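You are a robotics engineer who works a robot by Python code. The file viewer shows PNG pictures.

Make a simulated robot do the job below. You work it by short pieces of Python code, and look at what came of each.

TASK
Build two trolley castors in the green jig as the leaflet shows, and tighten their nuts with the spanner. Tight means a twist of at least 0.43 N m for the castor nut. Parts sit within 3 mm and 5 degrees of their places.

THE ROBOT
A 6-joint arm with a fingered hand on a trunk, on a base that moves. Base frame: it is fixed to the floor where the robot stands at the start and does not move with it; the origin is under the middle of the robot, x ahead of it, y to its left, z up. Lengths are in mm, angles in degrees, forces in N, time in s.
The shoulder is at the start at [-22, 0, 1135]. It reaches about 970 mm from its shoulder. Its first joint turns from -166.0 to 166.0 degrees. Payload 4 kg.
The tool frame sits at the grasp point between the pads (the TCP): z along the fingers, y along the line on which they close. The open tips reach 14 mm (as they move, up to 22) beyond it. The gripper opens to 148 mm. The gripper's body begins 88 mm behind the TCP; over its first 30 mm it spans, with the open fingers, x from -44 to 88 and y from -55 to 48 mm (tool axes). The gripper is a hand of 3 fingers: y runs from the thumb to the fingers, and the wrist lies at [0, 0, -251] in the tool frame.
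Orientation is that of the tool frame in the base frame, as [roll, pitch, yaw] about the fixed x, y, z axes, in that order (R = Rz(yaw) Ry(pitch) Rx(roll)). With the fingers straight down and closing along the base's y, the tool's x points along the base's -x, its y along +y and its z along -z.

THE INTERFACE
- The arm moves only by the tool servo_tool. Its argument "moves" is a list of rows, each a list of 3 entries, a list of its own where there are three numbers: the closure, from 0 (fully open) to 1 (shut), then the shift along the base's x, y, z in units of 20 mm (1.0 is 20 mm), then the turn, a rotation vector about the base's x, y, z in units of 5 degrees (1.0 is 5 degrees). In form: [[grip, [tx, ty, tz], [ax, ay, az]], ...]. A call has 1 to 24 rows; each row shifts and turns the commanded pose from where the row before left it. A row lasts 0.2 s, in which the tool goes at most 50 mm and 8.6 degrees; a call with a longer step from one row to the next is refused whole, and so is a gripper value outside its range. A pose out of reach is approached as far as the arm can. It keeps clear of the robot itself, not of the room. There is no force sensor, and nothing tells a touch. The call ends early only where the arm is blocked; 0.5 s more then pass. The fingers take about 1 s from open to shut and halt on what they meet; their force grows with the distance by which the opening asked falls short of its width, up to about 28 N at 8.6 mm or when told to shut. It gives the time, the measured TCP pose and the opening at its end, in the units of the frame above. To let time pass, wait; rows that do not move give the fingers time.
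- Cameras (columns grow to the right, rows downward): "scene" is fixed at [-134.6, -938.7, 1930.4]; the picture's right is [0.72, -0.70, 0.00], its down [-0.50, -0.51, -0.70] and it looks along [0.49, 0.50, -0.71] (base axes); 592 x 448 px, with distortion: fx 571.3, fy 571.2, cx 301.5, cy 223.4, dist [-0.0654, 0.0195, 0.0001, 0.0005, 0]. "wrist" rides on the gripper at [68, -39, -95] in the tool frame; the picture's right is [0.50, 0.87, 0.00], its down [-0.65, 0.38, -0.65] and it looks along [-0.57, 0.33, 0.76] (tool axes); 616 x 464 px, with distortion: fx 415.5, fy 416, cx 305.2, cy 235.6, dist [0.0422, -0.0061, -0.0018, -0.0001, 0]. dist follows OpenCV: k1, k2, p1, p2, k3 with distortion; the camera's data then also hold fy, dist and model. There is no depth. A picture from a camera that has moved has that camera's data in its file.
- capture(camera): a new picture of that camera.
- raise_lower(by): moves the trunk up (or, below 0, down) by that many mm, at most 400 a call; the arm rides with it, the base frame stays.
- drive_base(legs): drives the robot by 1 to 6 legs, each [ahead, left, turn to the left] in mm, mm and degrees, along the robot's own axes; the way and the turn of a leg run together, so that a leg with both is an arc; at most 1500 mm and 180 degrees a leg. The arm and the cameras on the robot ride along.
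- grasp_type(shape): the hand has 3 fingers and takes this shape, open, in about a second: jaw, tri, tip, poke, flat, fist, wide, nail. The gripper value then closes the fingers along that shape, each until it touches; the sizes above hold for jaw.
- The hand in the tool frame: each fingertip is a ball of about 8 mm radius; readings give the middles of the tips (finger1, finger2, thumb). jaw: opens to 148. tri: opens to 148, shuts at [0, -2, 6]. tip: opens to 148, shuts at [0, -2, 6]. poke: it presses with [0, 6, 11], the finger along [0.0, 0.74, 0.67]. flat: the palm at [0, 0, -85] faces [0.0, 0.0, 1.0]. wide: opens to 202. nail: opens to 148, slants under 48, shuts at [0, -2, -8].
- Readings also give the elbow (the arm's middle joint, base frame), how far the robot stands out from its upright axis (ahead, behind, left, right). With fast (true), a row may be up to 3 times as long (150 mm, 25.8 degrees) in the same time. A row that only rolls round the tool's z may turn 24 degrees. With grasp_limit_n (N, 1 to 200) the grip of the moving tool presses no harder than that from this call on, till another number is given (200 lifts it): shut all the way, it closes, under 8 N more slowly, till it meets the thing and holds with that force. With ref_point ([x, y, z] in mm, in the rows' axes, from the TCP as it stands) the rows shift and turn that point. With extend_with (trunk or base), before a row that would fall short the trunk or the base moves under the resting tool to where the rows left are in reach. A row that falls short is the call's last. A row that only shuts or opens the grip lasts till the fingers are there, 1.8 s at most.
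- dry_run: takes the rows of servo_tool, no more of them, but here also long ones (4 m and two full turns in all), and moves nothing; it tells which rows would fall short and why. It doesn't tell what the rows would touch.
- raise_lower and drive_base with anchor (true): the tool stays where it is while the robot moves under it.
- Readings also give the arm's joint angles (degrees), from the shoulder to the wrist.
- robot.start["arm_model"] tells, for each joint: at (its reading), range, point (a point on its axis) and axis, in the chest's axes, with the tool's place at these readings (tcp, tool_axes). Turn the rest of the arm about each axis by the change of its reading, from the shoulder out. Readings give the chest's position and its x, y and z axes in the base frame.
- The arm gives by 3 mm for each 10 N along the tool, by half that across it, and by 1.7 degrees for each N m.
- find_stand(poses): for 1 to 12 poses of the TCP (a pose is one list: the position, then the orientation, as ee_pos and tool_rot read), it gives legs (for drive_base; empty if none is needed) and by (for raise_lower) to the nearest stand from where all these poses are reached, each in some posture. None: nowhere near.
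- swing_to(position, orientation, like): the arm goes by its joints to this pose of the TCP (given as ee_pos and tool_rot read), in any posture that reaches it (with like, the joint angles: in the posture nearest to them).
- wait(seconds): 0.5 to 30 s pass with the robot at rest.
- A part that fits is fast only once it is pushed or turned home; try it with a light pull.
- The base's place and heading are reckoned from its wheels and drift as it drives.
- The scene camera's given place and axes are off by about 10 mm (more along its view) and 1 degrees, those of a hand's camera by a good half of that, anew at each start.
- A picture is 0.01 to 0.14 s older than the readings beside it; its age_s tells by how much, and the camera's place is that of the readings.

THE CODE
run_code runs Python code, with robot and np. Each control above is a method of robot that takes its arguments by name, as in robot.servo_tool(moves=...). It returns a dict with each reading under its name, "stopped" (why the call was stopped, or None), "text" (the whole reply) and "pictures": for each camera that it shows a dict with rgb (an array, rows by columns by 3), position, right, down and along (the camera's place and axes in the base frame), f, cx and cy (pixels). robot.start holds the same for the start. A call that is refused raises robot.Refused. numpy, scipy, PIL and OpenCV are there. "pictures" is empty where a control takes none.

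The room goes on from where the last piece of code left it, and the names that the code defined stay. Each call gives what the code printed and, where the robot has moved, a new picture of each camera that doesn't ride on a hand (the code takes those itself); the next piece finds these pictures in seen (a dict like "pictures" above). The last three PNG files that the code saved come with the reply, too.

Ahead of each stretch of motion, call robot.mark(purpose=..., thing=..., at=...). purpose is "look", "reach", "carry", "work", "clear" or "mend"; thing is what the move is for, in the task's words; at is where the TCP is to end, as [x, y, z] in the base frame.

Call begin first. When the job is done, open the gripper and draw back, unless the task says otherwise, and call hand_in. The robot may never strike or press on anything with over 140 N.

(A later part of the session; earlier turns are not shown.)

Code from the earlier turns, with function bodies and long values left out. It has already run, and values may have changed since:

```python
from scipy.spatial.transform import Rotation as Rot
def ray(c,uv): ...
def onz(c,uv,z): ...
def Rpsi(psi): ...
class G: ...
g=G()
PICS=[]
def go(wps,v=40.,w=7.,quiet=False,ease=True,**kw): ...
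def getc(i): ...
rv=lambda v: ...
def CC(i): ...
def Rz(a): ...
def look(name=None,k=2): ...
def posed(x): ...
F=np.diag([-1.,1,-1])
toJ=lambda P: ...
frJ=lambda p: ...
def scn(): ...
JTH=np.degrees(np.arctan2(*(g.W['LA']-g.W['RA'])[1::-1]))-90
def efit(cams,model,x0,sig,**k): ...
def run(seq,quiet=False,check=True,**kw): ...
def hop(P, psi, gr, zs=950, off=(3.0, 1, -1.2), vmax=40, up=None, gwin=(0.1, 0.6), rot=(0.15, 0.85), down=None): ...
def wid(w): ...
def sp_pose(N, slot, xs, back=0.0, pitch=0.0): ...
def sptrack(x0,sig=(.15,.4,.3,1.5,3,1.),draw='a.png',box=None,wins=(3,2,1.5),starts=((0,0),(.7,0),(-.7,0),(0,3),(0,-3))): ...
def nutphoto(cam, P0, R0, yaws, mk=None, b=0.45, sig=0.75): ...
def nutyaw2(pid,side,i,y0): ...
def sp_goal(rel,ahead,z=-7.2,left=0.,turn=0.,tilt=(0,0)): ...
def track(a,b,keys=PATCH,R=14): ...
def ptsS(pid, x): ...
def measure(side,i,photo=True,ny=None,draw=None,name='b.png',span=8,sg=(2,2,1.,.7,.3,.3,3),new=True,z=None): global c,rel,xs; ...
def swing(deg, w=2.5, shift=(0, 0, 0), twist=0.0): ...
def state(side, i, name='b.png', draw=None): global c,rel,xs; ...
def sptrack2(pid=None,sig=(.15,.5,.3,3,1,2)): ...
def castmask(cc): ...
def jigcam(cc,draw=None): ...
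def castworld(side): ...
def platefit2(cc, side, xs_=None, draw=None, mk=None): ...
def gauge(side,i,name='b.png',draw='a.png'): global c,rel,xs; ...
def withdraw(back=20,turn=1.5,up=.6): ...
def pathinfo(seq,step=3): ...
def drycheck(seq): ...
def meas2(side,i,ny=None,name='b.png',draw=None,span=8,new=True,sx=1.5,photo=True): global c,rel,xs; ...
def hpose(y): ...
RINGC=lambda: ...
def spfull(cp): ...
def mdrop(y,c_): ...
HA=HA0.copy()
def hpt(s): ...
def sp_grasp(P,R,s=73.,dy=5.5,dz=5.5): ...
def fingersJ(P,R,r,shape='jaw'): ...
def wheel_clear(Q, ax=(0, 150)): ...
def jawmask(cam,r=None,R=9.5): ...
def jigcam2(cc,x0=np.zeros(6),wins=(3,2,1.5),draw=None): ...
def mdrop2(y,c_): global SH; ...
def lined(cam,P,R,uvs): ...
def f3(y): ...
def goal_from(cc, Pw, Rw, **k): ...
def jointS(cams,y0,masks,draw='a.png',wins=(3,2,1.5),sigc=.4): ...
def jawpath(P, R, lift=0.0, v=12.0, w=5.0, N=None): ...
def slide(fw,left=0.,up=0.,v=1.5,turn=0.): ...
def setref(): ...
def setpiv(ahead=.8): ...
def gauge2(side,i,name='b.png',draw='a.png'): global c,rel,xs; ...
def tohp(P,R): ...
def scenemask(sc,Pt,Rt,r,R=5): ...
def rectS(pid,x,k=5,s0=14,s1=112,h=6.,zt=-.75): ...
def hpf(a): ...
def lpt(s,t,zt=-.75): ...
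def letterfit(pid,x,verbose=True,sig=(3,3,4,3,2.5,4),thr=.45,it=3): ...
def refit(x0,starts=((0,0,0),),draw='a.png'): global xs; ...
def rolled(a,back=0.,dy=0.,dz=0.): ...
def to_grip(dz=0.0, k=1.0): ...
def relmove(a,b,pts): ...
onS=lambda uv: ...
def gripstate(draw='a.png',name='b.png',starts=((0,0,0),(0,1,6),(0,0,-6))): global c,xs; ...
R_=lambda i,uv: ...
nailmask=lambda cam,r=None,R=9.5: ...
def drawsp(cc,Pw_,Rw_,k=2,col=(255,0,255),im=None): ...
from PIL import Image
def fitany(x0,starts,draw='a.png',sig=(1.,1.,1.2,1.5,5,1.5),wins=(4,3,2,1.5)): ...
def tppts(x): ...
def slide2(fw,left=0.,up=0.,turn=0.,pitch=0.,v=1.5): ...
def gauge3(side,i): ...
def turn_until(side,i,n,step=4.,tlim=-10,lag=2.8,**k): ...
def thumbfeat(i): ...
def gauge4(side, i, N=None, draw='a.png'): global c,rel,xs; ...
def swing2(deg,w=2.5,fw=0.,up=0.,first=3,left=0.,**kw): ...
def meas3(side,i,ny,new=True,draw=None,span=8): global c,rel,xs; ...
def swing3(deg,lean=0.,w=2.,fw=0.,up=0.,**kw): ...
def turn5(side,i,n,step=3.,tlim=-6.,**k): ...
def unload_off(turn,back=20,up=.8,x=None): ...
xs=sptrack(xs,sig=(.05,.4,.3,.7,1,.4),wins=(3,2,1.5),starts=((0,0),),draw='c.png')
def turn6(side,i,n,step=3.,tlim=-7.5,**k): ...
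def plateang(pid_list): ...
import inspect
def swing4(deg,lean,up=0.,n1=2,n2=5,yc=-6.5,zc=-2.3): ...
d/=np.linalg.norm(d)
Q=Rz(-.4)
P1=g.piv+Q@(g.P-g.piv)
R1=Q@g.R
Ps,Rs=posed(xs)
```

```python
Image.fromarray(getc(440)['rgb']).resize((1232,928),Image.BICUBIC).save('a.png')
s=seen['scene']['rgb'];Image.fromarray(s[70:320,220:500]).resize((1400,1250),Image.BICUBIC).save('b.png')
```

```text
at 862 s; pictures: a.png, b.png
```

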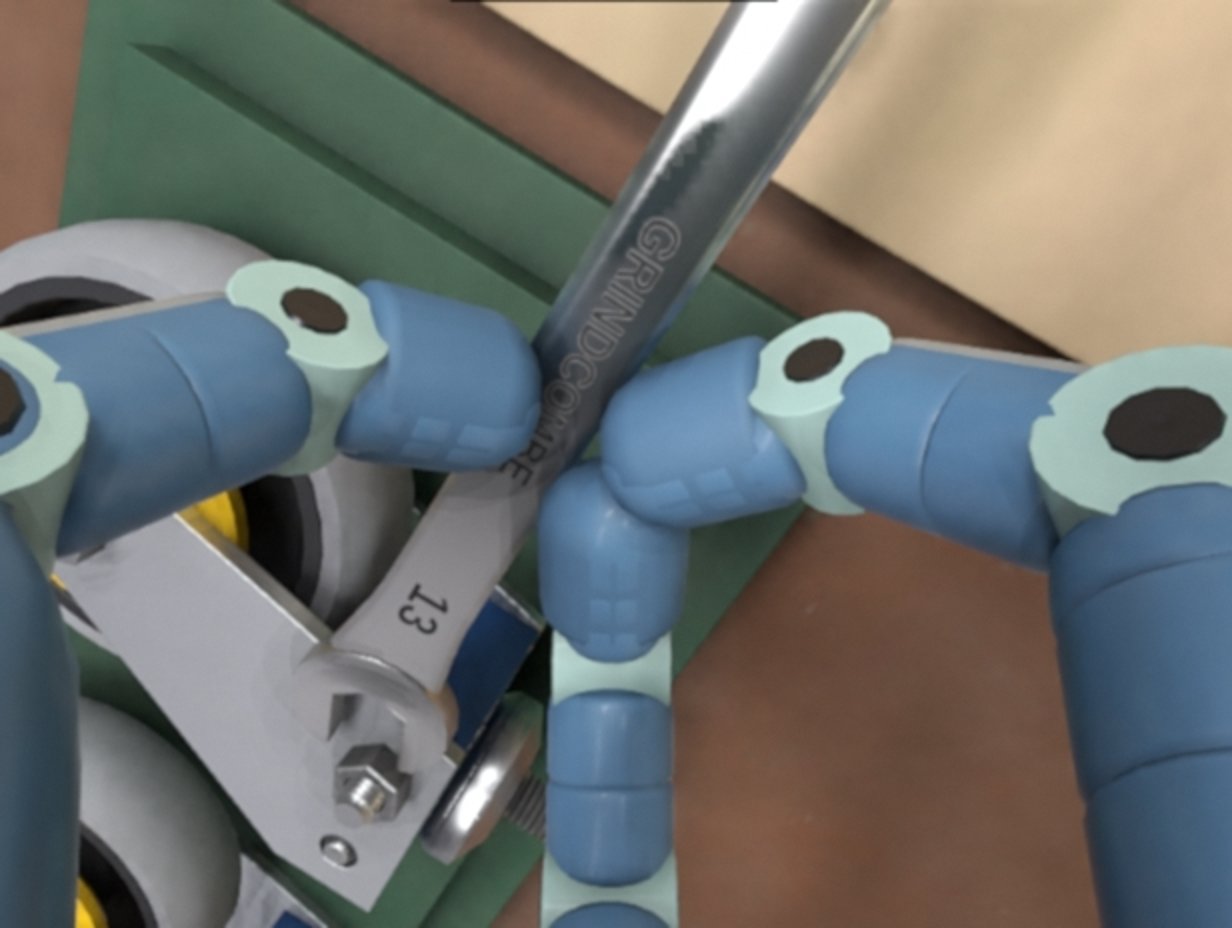

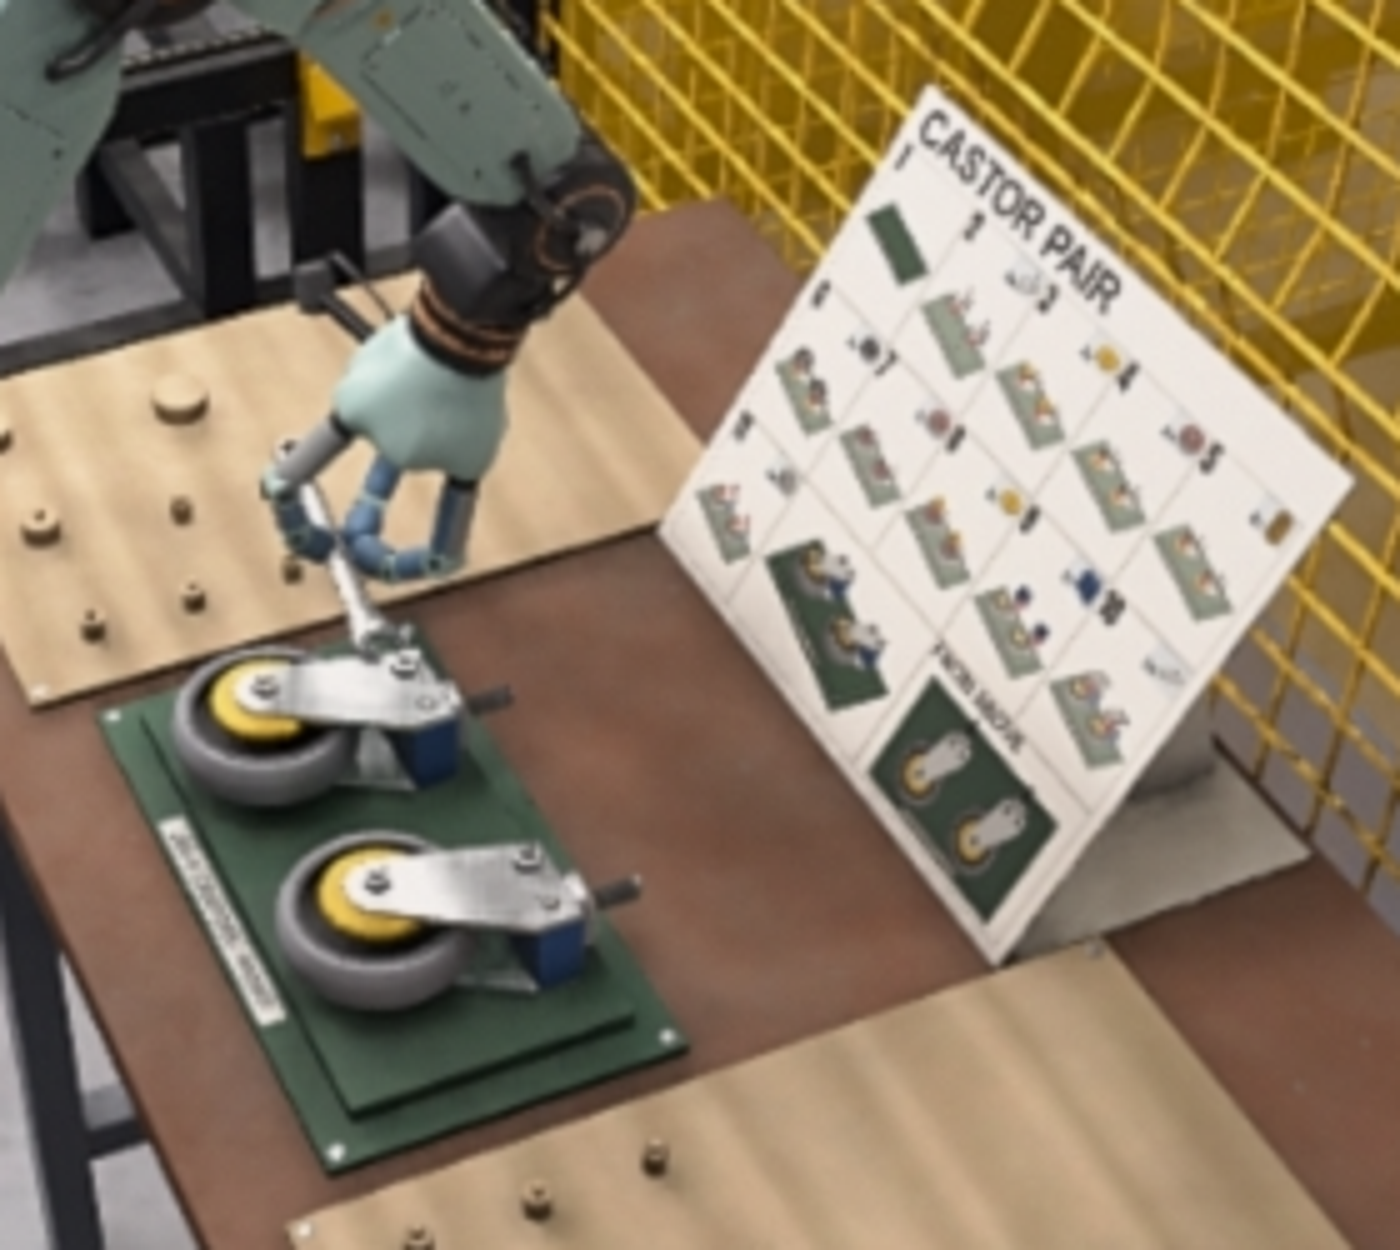

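```python
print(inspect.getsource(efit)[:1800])
cj=jigcam2(CC(440),draw='a.png')
d=platefit2(cj,'L',xs,draw='b.png');print('plate vs placed',np.round(d,2),g.top)
sc=scn()
print([n for n in ('ray','unproj','onz','proj','pix','hit','backp') if n in globals()])
```

```text
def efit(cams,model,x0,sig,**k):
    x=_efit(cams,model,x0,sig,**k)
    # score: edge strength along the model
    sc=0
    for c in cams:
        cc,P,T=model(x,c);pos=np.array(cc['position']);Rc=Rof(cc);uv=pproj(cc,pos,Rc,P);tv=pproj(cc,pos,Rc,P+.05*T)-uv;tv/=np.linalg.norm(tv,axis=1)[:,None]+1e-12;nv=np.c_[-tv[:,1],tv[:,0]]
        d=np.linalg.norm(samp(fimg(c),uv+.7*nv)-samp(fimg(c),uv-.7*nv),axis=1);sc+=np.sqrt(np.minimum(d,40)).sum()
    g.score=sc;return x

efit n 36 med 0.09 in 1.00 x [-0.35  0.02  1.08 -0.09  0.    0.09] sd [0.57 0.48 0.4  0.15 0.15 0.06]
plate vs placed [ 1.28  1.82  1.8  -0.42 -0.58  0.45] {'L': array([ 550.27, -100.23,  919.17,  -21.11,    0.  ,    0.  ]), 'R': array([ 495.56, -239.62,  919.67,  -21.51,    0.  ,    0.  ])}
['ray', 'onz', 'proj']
at 862 s; pictures: a.png, b.png
```

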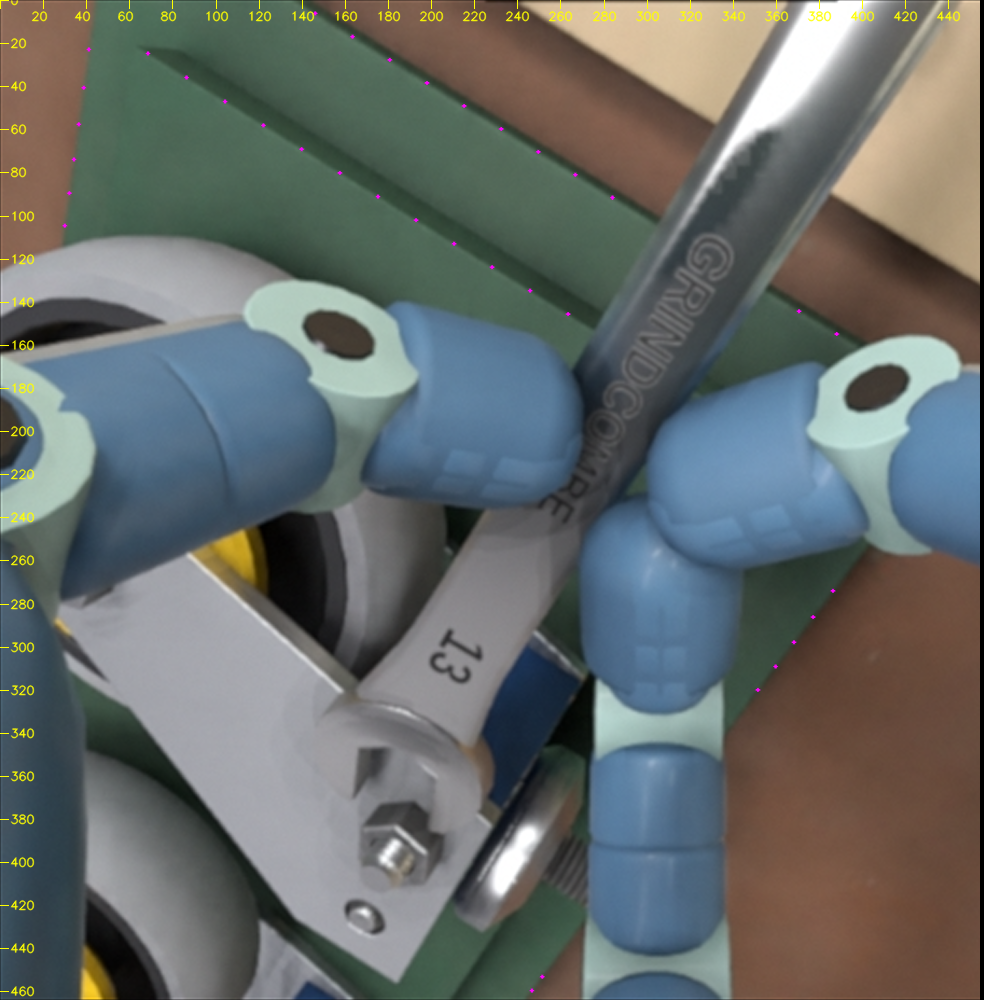

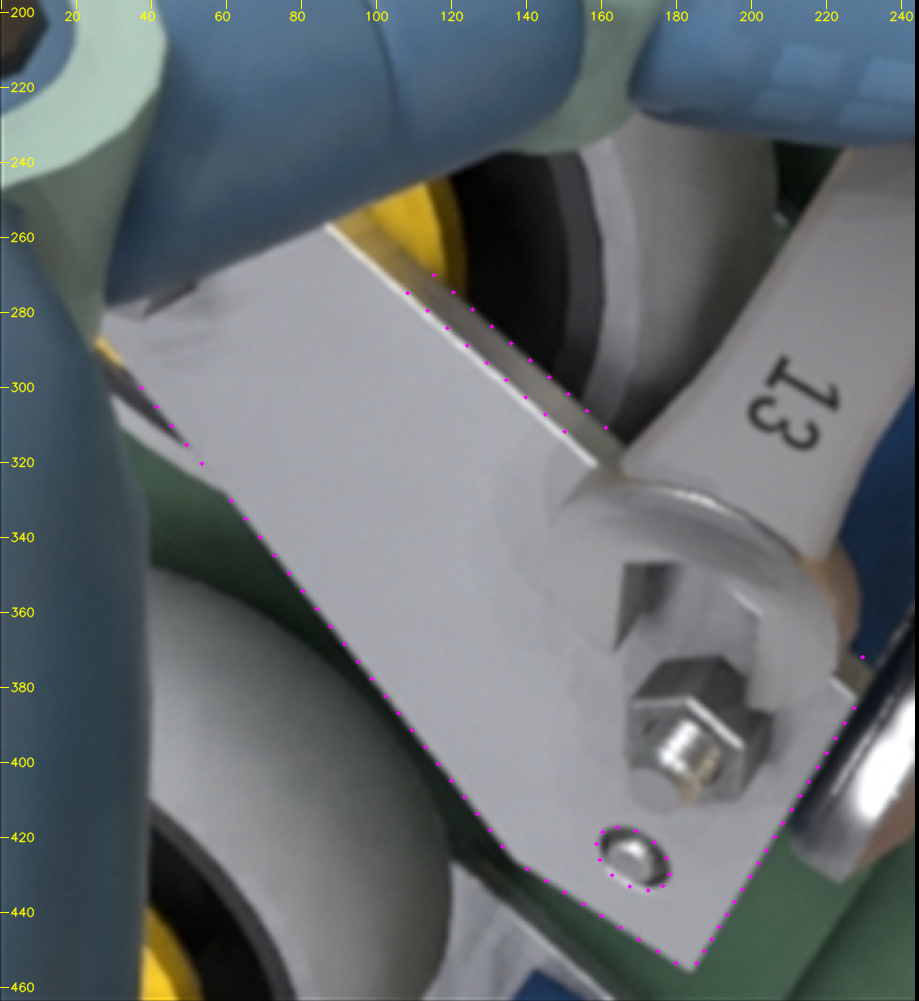

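```python
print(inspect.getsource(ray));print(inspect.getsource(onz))
BL=toJ(onz(sc,(351.4,176.4),851));BR=toJ(onz(sc,(419.4,263.4),851));print(BL,BR)
for uv,B in (((406,87),BL),((491,166.4),BR)):
    a=toJ(onz(sc,uv,851));b=toJ(onz(sc,uv,1200));t=(B[1]-a[1])/(b[1]-a[1]);print(a+t*(b-a))
print(type(g.scene),type(g.ims),[k for k,v in PICS.items() if v['cam']!='wrist'] if isinstance(PICS,dict) else [k for k,v in enumerate(PICS) if v['cam']!='wrist'])
xs1=xs.copy()
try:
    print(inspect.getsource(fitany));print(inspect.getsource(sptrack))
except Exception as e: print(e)
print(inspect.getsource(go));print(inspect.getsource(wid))
```

```text
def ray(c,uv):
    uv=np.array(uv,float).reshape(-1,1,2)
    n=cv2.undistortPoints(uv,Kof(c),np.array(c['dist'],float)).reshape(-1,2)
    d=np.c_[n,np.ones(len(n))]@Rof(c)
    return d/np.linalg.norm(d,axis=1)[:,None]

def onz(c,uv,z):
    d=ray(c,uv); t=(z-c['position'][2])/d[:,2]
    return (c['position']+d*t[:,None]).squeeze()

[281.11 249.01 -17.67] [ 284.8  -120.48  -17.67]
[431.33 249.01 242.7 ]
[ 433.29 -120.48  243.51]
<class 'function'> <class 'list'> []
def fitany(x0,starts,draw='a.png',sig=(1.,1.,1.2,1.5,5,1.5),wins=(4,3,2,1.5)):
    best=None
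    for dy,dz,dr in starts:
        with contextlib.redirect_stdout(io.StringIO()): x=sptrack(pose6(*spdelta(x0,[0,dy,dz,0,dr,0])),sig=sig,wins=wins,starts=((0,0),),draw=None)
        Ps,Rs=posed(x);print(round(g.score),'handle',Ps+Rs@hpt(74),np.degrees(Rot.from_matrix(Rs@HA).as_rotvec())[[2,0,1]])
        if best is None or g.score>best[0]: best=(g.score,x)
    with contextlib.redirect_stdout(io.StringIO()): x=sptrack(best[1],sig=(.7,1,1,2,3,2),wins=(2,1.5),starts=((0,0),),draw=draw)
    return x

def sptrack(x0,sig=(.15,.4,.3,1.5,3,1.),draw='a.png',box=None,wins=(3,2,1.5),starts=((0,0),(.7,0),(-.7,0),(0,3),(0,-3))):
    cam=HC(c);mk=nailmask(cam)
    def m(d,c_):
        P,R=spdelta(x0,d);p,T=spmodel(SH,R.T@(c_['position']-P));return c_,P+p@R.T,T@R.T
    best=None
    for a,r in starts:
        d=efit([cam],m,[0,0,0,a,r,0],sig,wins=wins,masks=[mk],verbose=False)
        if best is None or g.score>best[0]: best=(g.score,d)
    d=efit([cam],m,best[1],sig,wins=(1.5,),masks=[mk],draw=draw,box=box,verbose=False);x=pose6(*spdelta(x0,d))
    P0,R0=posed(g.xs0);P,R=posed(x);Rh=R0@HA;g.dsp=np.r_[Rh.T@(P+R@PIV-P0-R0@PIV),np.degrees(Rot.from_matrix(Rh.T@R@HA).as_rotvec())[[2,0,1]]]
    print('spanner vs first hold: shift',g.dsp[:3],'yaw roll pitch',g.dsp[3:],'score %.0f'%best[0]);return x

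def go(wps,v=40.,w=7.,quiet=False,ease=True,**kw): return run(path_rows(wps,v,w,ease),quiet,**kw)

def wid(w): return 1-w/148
at 862 s; pictures: none, as the robot has not moved
```

```python
it=PICS.items() if isinstance(PICS,dict) else enumerate(PICS)
rows=[(k,np.array(v['tips'])) for k,v in it if k>330 and k<386]
for k,t in rows[::2]: print(k,'w %.1f'%((t[0,1]+t[1,1])/2-t[2,1]-16),t.round(1).tolist())
N0=np.array(g.spanner0[:3]);slot=g.spanner0[3]-JTH
P,R=sp_pose(N0,slot,xs)
Ps,Rs=posed(xs);Rh=R@F;C=P+Rh@(Ps+Rs@hpt(72));ax=(Rh@Rs@HA)[:,0]
print('tilt',np.degrees(np.arcsin(Rh[2,:2])))
L=rv(3.*ax);P=C+L@(P-C);R=L@R;Rh=R@F;print('tilt',np.degrees(np.arcsin(Rh[2,:2])),toJ(P),[toJ(P+R@np.array(t)).round(1) for t in g.last['fingertips']])
g.put=(P.copy(),R.copy())
off0=g.off.copy();print(off0)
seq=hop(P+[0,0,7],R,1.,zs=950,off=np.array([.5,-.3,-2.2]),vmax=24,up=14,down=18);print(len(seq));pathinfo(seq,2);drycheck(seq)
```

```text
331 w 4.9 [[5.4, 1.7, -9.7], [-6.3, 2.7, -8.9], [-0.1, -18.7, -6.1]]
333 w 4.9 [[5.4, 1.7, -9.7], [-6.3, 2.7, -8.9], [-0.1, -18.7, -6.1]]
335 w 5.2 [[6.1, 2.0, -8.6], [-5.4, 3.0, -8.8], [-0.1, -18.7, -6.1]]
337 w -4.8 [[6.1, 2.5, -8.3], [-6.1, 3.3, -7.3], [0.4, -8.3, -6.8]]
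339 w 25.2 [[23.8, 14.3, 5.5], [-22.9, 13.8, 5.8], [-0.3, -27.1, 6.2]]
341 w 6.6 [[5.4, 6.1, 1.4], [-5.8, 5.2, 1.0], [-0.3, -17.0, 4.7]]
343 w 6.6 [[5.4, 6.1, 1.4], [-5.8, 5.2, 1.0], [-0.3, -17.0, 4.7]]
345 w 6.6 [[5.4, 6.1, 1.4], [-5.8, 5.2, 1.0], [-0.3, -17.0, 4.7]]
347 w 0.9 [[5.0, 4.7, 1.5], [-4.1, 4.9, 1.0], [-0.5, -12.1, 1.9]]
349 w 25.1 [[23.2, 13.8, 6.0], [-24.2, 14.1, 5.9], [-0.5, -27.2, 6.4]]
351 w 6.1 [[5.9, 6.1, -0.4], [-5.0, 5.4, 0.4], [0.2, -16.4, 3.2]]
353 w 18.8 [[20.8, 10.6, 6.0], [-19.3, 11.0, 5.7], [0.0, -24.0, 6.1]]
355 w 26.5 [[24.1, 14.7, 6.2], [-23.7, 14.7, 5.9], [0.0, -27.8, 6.5]]
357 w 23.2 [[23.2, 12.5, 6.4], [-22.7, 14.3, 5.6], [-0.1, -25.8, 6.0]]
359 w 18.4 [[21.8, 12.4, 5.9], [-20.1, 11.0, 5.6], [-0.3, -22.7, 6.1]]
361 w 34.4 [[29.5, 17.5, 6.3], [-28.7, 16.8, 6.7], [-0.6, -33.2, 6.2]]
363 w 28.8 [[22.2, 12.8, -7.8], [-21.9, 13.0, -8.0], [-0.1, -31.9, -5.9]]
365 w 22.2 [[22.5, 12.2, -8.4], [-21.9, 13.0, -8.0], [0.5, -25.6, -7.5]]
367 w 5.8 [[7.1, 5.2, -9.2], [-7.4, 5.0, -9.4], [0.4, -16.7, -8.2]]
369 w 6.3 [[7.1, 5.2, -9.2], [-7.4, 5.0, -9.4], [0.6, -17.2, -6.7]]
371 w 5.9 [[8.1, 4.5, -8.8], [-7.4, 5.0, -9.4], [0.6, -17.2, -6.7]]
373 w 5.6 [[8.1, 4.5, -8.8], [-5.9, 4.4, -9.3], [0.6, -17.2, -6.7]]
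375 w 5.6 [[8.1, 4.5, -8.8], [-5.9, 4.4, -9.3], [0.6, -17.2, -6.7]]
377 w 5.3 [[7.7, 4.1, -8.6], [-6.1, 4.1, -9.0], [0.6, -17.2, -6.7]]
379 w 5.2 [[7.7, 4.1, -8.6], [-6.0, 3.9, -8.6], [0.6, -17.2, -6.7]]
381 w 5.2 [[7.7, 4.1, -8.6], [-6.0, 3.9, -8.6], [0.6, -17.2, -6.7]]
383 w 5.2 [[7.7, 4.1, -8.6], [-6.0, 3.9, -8.6], [0.6, -17.2, -6.7]]
385 w 5.2 [[7.7, 4.1, -8.6], [-6.0, 3.9, -8.6], [0.6, -17.2, -6.7]]
tilt [  0.08 -12.67]
tilt [ 0.03 -9.67] [224.78 117.31 -19.98] [array([230.3, 125.2, -12.4]), array([232.3, 112. , -11.4]), array([208.1, 115.9, -10.8])]
[ 0.2   0.75 -2.16]
17
tcp [ 79. 225.  66.] jaw [ 69. 154.  67.] ring [ 81. 303.  79.] wrist [175. 193. 296.] cam [ 86. 283. 175.]
tcp [ 98. 211.  81.] jaw [ 88. 140.  83.] ring [100. 289.  94.] wrist [192. 181. 312.] cam [104. 269. 190.]
tcp [135. 184.  83.] jaw [127. 113.  85.] ring [134. 262.  95.] wrist [222. 158. 317.] cam [137. 243. 191.]
tcp [171. 157.  79.] jaw [165.  86.  82.] ring [167. 236.  89.] wrist [248. 139. 318.] cam [165. 219. 186.]
tcp [201. 135.  68.] jaw [197.  64.  72.] ring [193. 214.  76.] wrist [266. 125. 310.] cam [188. 198. 173.]
tcp [217. 123.  48.] jaw [216.  51.  54.] ring [207. 201.  54.] wrist [271. 119. 293.] cam [197. 188. 151.]
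tcp [223. 118.  27.] jaw [223.  47.  33.] ring [211. 196.  31.] wrist [269. 120. 274.] cam [198. 184. 128.]
tcp [225. 117.   5.] jaw [225.  46.  12.] ring [211. 195.   9.] wrist [267. 121. 252.] cam [197. 183. 105.]
tcp [225. 117. -13.] jaw [225.  46.  -6.] ring [211. 195.  -9.] wrist [267. 121. 234.] cam [197. 183.  87.]
tcp [225. 117. -13.] jaw [225.  46.  -6.] ring [211. 195.  -9.] wrist [267. 121. 234.] cam [197. 183.  87.]
every row is in reach
fingertips at the last pose, as now bent (base frame): [[754.0, -208.0, 865.0], [750.0, -220.0, 866.0], [730.0, -208.0, 866.0]]
at 862 s; pictures: scene
```

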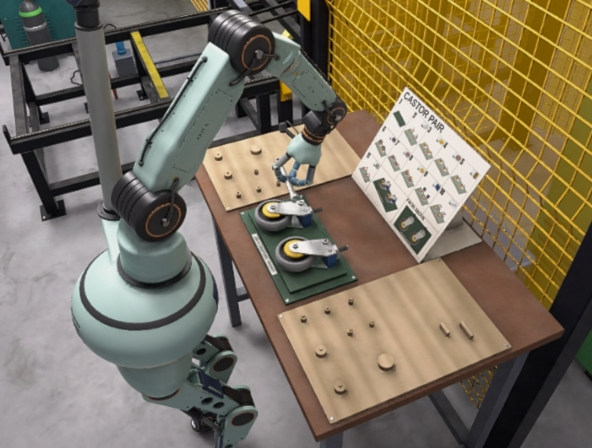

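```python
P,R=g.put
robot.mark(purpose='carry',thing='spanner',at=[float(v) for v in P+[0,0,1]])
seq=hop(P+[0,0,6],R,1.,zs=950,off=np.array([.5,-.3,-2.2]),vmax=22,up=14,down=18)
r=run(seq,quiet=True)
c=look()
o=track(440,c['id'],('13','G','thumbpin','f1pin','f2'),R=26)
xs=sptrack(xs,sig=(.5,.5,.3,2,2,1.5),starts=((0,0),))
cc=getc(c['id']);Ps,Rs=posed(xs);Rh=cc['R']@F
print('jaw',toJ(cc['P']+Rh@Ps),'ring',toJ(cc['P']+Rh@(Ps+Rs@hpt(150))),[toJ(cc['P']+cc['R']@np.array(t)).round(1) for t in g.last['fingertips']])
Image.fromarray(cc['rgb']).resize((1232,928),Image.BICUBIC).save('b.png')
```

```text
pic 441 tcp [ 747.03 -212.6   854.52] off [-0.28  0.11 -2.37] rot [-0.15 -0.07 -0.58] tips [ 8.82  8.07 18.  ] [-8.5 -9.6 -6.2]
440 -> 441 13(0.42 -1.34|0.95) G(-0.26 0.45|0.54) thumbpin(0.03 -0.05|0.98) f1pin(-0.12 -0.44|0.96) f2(0.26 -0.05|0.92)
spanner vs first hold: shift [-1.28 -3.01 68.03] yaw roll pitch [ 1.03 16.4   0.37] score 615
jaw [220.81  46.19  -5.58] ring [205.3  196.59  -8.23] [array([226.5, 124.3,  -5.1]), array([228.3, 111.1,  -4.1]), array([204.3, 115.2,  -3.6])]
at 867 s; pictures: scene, a.png, b.png
```

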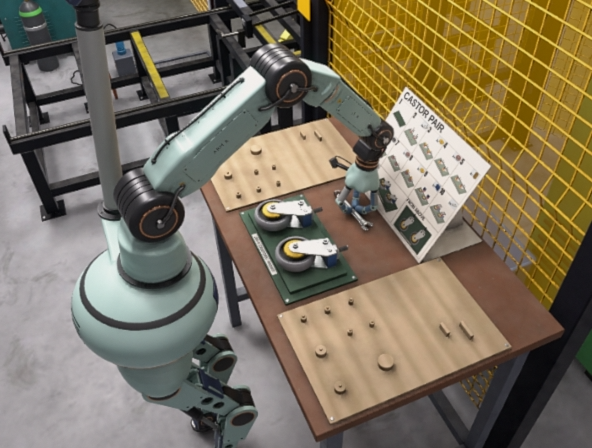

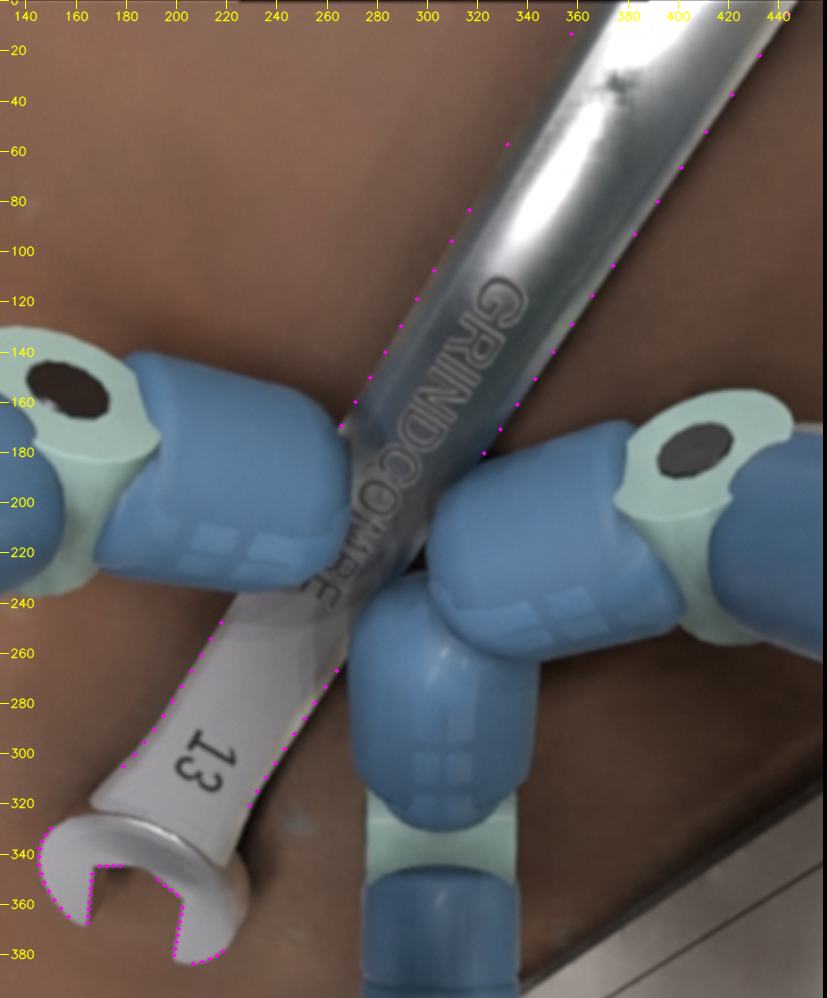

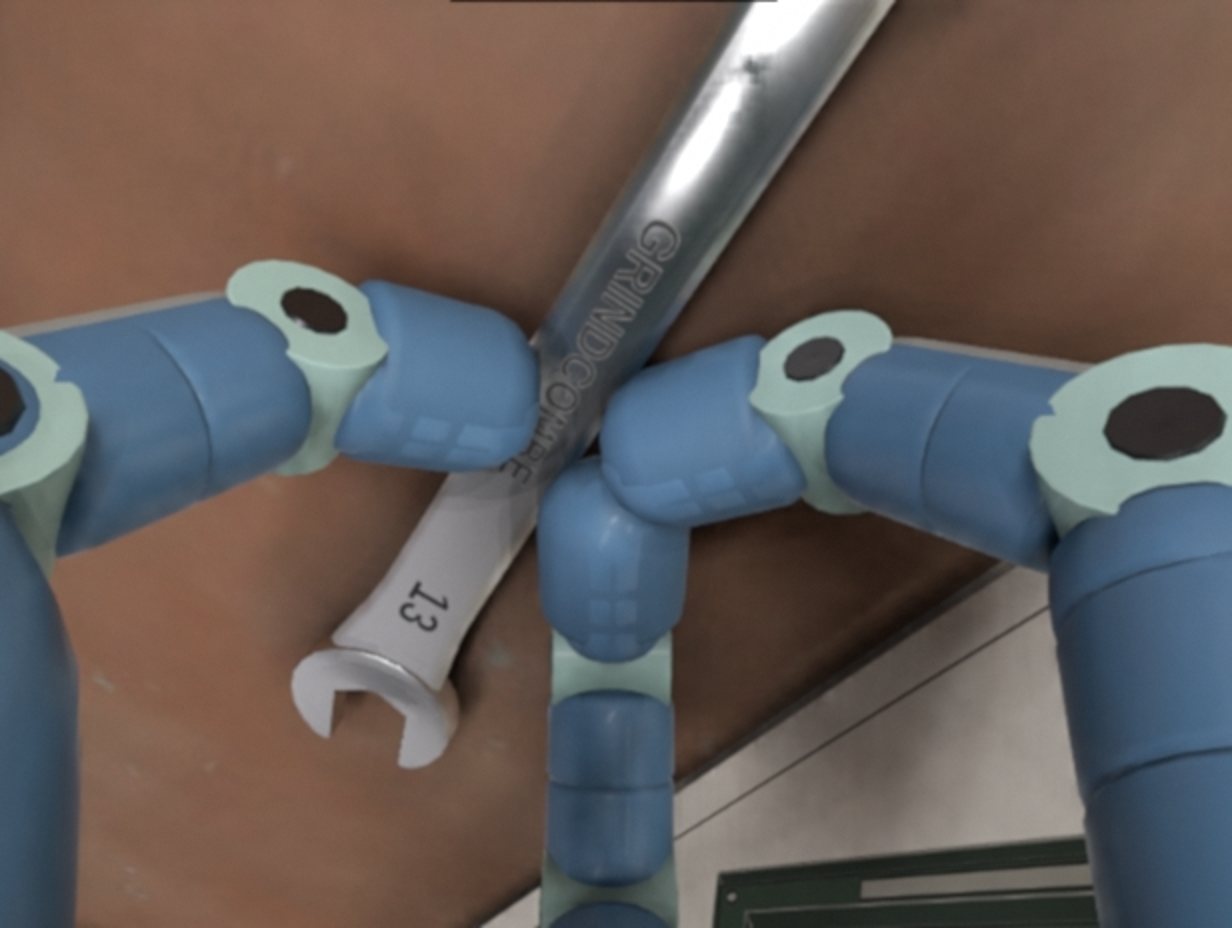

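```python
P0=g.P.copy();R0=g.R.copy()
robot.mark(purpose='carry',thing='spanner',at=[float(v) for v in P0+g.off+[0,0,-5.6]])
r=run([(P0+[0,0,-2.6],R0,1.),(P0+[0,0,-4.6],R0,1.),(P0+[0,0,-5.6],R0,1.)],quiet=True)
c=look();o=track(441,c['id'],('13','G','thumbpin','f1pin','f2'),R=26)
cc=getc(c['id']);print([toJ(cc['P']+cc['R']@np.array(t)).round(1) for t in g.last['fingertips']])
Image.fromarray(cc['rgb']).resize((1232,928),Image.BICUBIC).save('b.png')
```

```text
pic 442 tcp [ 746.95 -211.99  850.69] off [-0.37  0.72 -0.6 ] rot [-0.2  -0.14 -0.51] tips [ 8.82  8.07 18.  ] [-8.5 -9.6 -6.2]
441 -> 442 13(0.88 -0.68|0.97) G(-0.15 0.87|0.90) thumbpin(-0.12 0.00|1.00) f1pin(0.14 0.01|0.99) f2(0.23 -0.04|0.99)
[array([228.5, 124.5,  -8. ]), array([230.3, 111.3,  -7. ]), array([206.2, 115.4,  -6.5])]
at 867 s; pictures: scene, b.png
```

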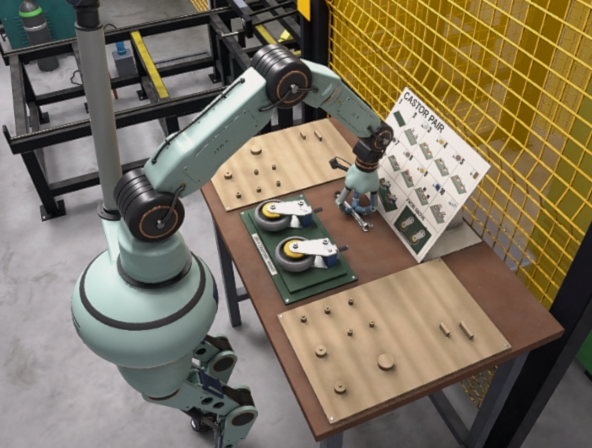

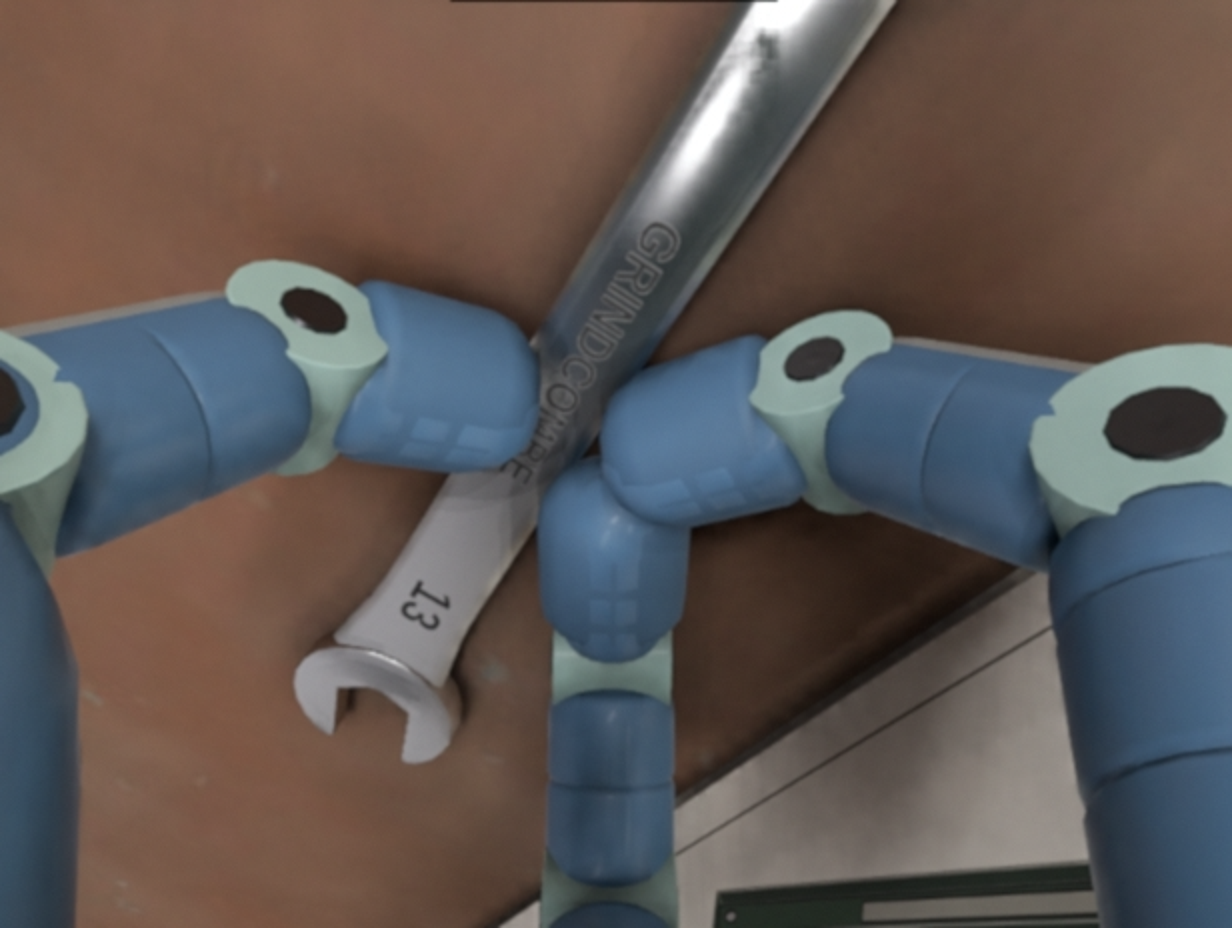

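```python
P0=g.P.copy();R0=g.R.copy()
r=run([(P0+[0,0,-1.2],R0,1.),(P0+[0,0,-1.6],R0,1.)],quiet=True)
P0=g.P.copy()
Pend=frJ(np.array([10.,215,160]));h=(R0@F)[:,0];psi=np.degrees(np.arctan2(h[1],h[0]));Rend=Rpsi(psi)
print(psi,np.degrees(Rot.from_matrix(Rend@R0.T).magnitude()))
robot.mark(purpose='clear',thing='spanner',at=[float(v) for v in P0+[0,0,22]])
r=run([(P0,R0,wid(32))],quiet=True);print(g.last['width'],g.last['fingertips'],g.last['ee_pos'])
c=look();Image.fromarray(getc(c['id'])['rgb']).resize((1232,928),Image.BICUBIC).save('b.png')
seq=hop(Pend,Rend,0.,zs=1015,off=np.array([.5,-.3,-2.2]),vmax=42,up=25,down=0,gwin=(.25,.9))
for P,R,gr in seq: print(toJ(P).round(),round(gr,2))
drycheck(seq)
```

```text
-106.84278638849155 106.8427863884914
35.8 [[23.7, 13.2, -8.9], [-22.8, 11.9, -9.1], [0.1, -23.9, -7.6]] [746.1, -212.1, 852.4]
pic 443 tcp [ 747.91 -211.84  849.89] off [0.6  0.88 0.19] rot [-0.11 -0.35 -0.51] tips [27.13 25.72 23.9 ] [-8.9 -9.1 -7.6]
[224. 117. -13.] 0.78
[224. 117.  -4.] 0.78
[224. 117.   8.] 0.78
[224. 117.  21.] 0.78
[224. 118.  33.] 0.78
[223. 118.  45.] 0.78
[222. 119.  58.] 0.78
[220. 119.  70.] 0.78
[217. 121.  82.] 0.73
[213. 122.  95.] 0.68
[207. 125. 107.] 0.62
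[199. 129. 120.] 0.56
[188. 134. 132.] 0.51
[172. 141. 142.] 0.45
[153. 150. 149.] 0.39
[132. 159. 155.] 0.33
[109. 170. 158.] 0.28
[ 86. 180. 160.] 0.22
[ 64. 190. 161.] 0.16
[ 46. 198. 162.] 0.11
[ 32. 205. 162.] 0.05
[ 21. 210. 162.] 0.0
[ 14. 213. 162.] 0.0
[  9. 215. 162.] 0.0
every row is in reach
fingertips at the last pose, as now bent (base frame): [[592.0, -68.0, 1037.0], [555.0, -42.0, 1037.0], [594.0, -25.0, 1042.0]]
at 870 s; pictures: scene, b.png
```

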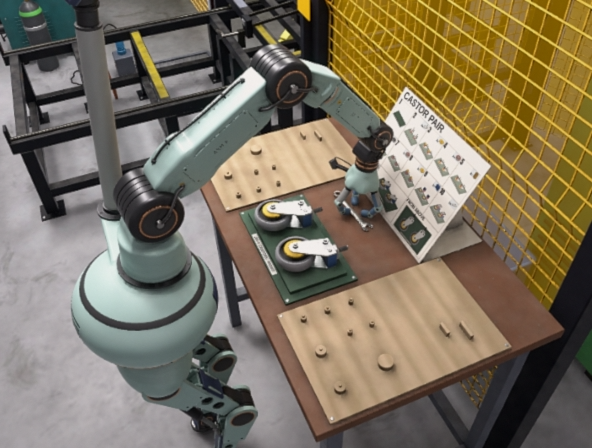

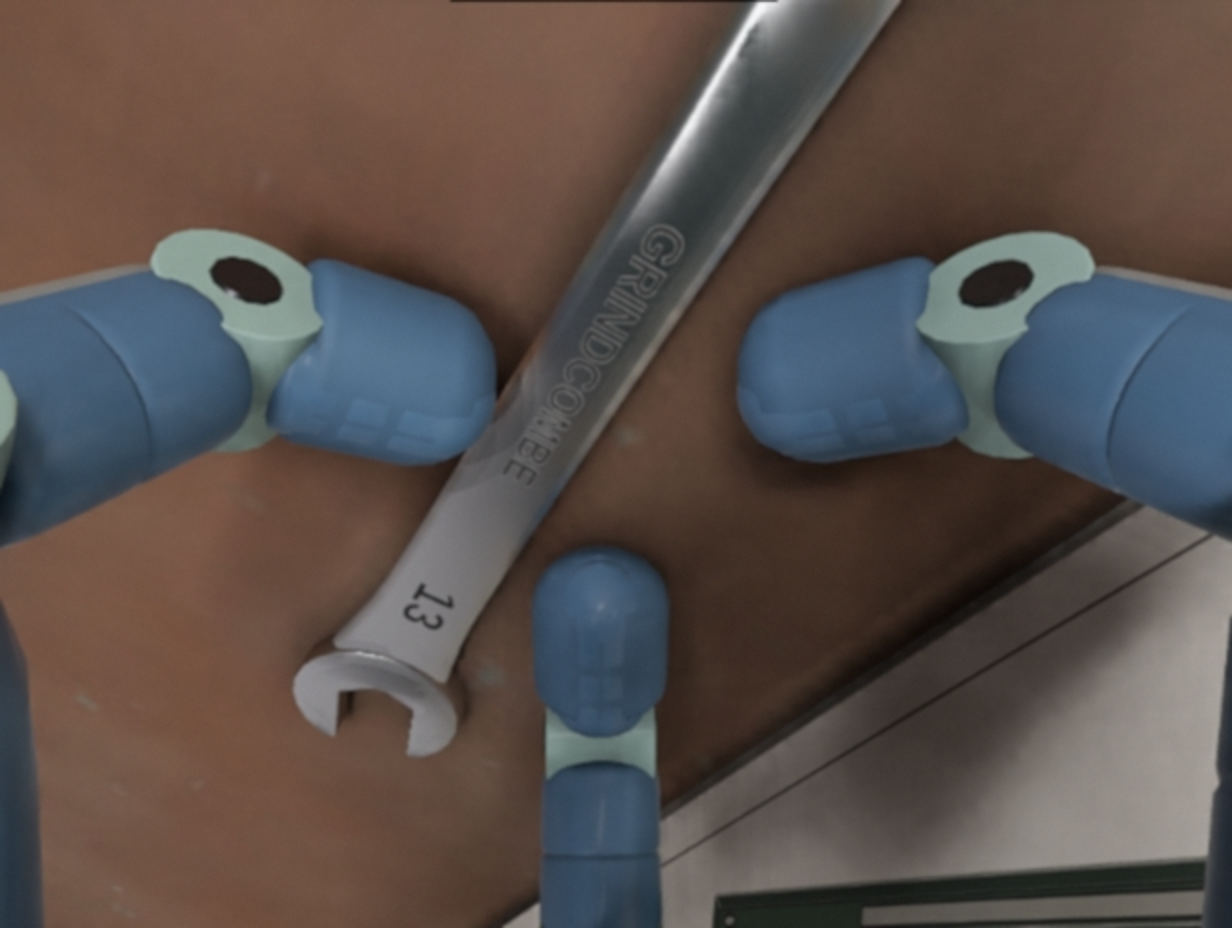

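```python
R0=np.diag([-1.,1,-1])
Rend=Rpsi(psi);print(np.degrees(Rot.from_matrix(Rend@g.R.T).magnitude()))
seq=hop(Pend,Rend,0.,zs=1015,off=np.array([.5,-.3,-2.2]),vmax=42,up=25,down=0,gwin=(.25,.9))
for P,R,gr in seq: print(toJ(P).round(),round(gr,2),toJ(P+R@[0,0,-251]).round())
drycheck(seq)
```

```text
9.669001940001937
[224. 117.  -9.] 0.78 [266. 121. 238.]
[224. 117.   8.] 0.78 [266. 121. 256.]
[224. 118.  27.] 0.78 [265. 121. 274.]
[223. 118.  45.] 0.78 [262. 121. 293.]
[221. 119.  64.] 0.78 [258. 122. 312.]
[217. 121.  82.] 0.73 [250. 123. 331.]
[211. 124. 101.] 0.65 [240. 126. 350.]
[199. 129. 120.] 0.56 [225. 131. 370.]
[181. 137. 137.] 0.48 [201. 139. 387.]
[153. 150. 149.] 0.39 [170. 151. 400.]
[121. 164. 157.] 0.31 [133. 165. 407.]
[ 86. 180. 160.] 0.22 [ 94. 181. 411.]
[ 55. 194. 162.] 0.14 [ 60. 195. 413.]
[ 32. 205. 162.] 0.05 [ 34. 205. 413.]
[ 17. 212. 162.] 0.0 [ 17. 212. 413.]
[  9. 215. 162.] 0.0 [  9. 215. 413.]
every row is in reach
fingertips at the last pose, as now bent (base frame): [[600.0, -25.0, 1039.0], [586.0, -69.0, 1039.0], [558.0, -36.0, 1038.0]]
at 870 s; pictures: scene
```

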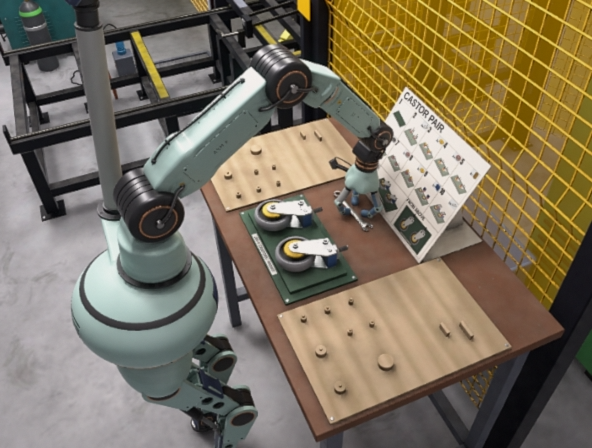

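```python
robot.mark(purpose='clear',thing='spanner',at=[float(v) for v in Pend])
r=run(seq,quiet=True)
c=look();print(g.last['width'],g.last['shape'])
Image.fromarray(getc(c['id'])['rgb']).resize((1540,1160),Image.BICUBIC).save('a.png')
sc=scn();Image.fromarray(sc['rgb'][150:320,220:440]).resize((1540,1190),Image.BICUBIC).save('b.png')
```

```text
pic 444 tcp [ 580.57  -43.68 1027.7 ] off [-2.44 -0.32 -3.17] rot [-0.3   0.01 -0.43] tips [81.9  81.83 81.3 ] [6.2 6.3 6. ]
147.1 nail
at 873 s; pictures: scene, a.png, b.png
```

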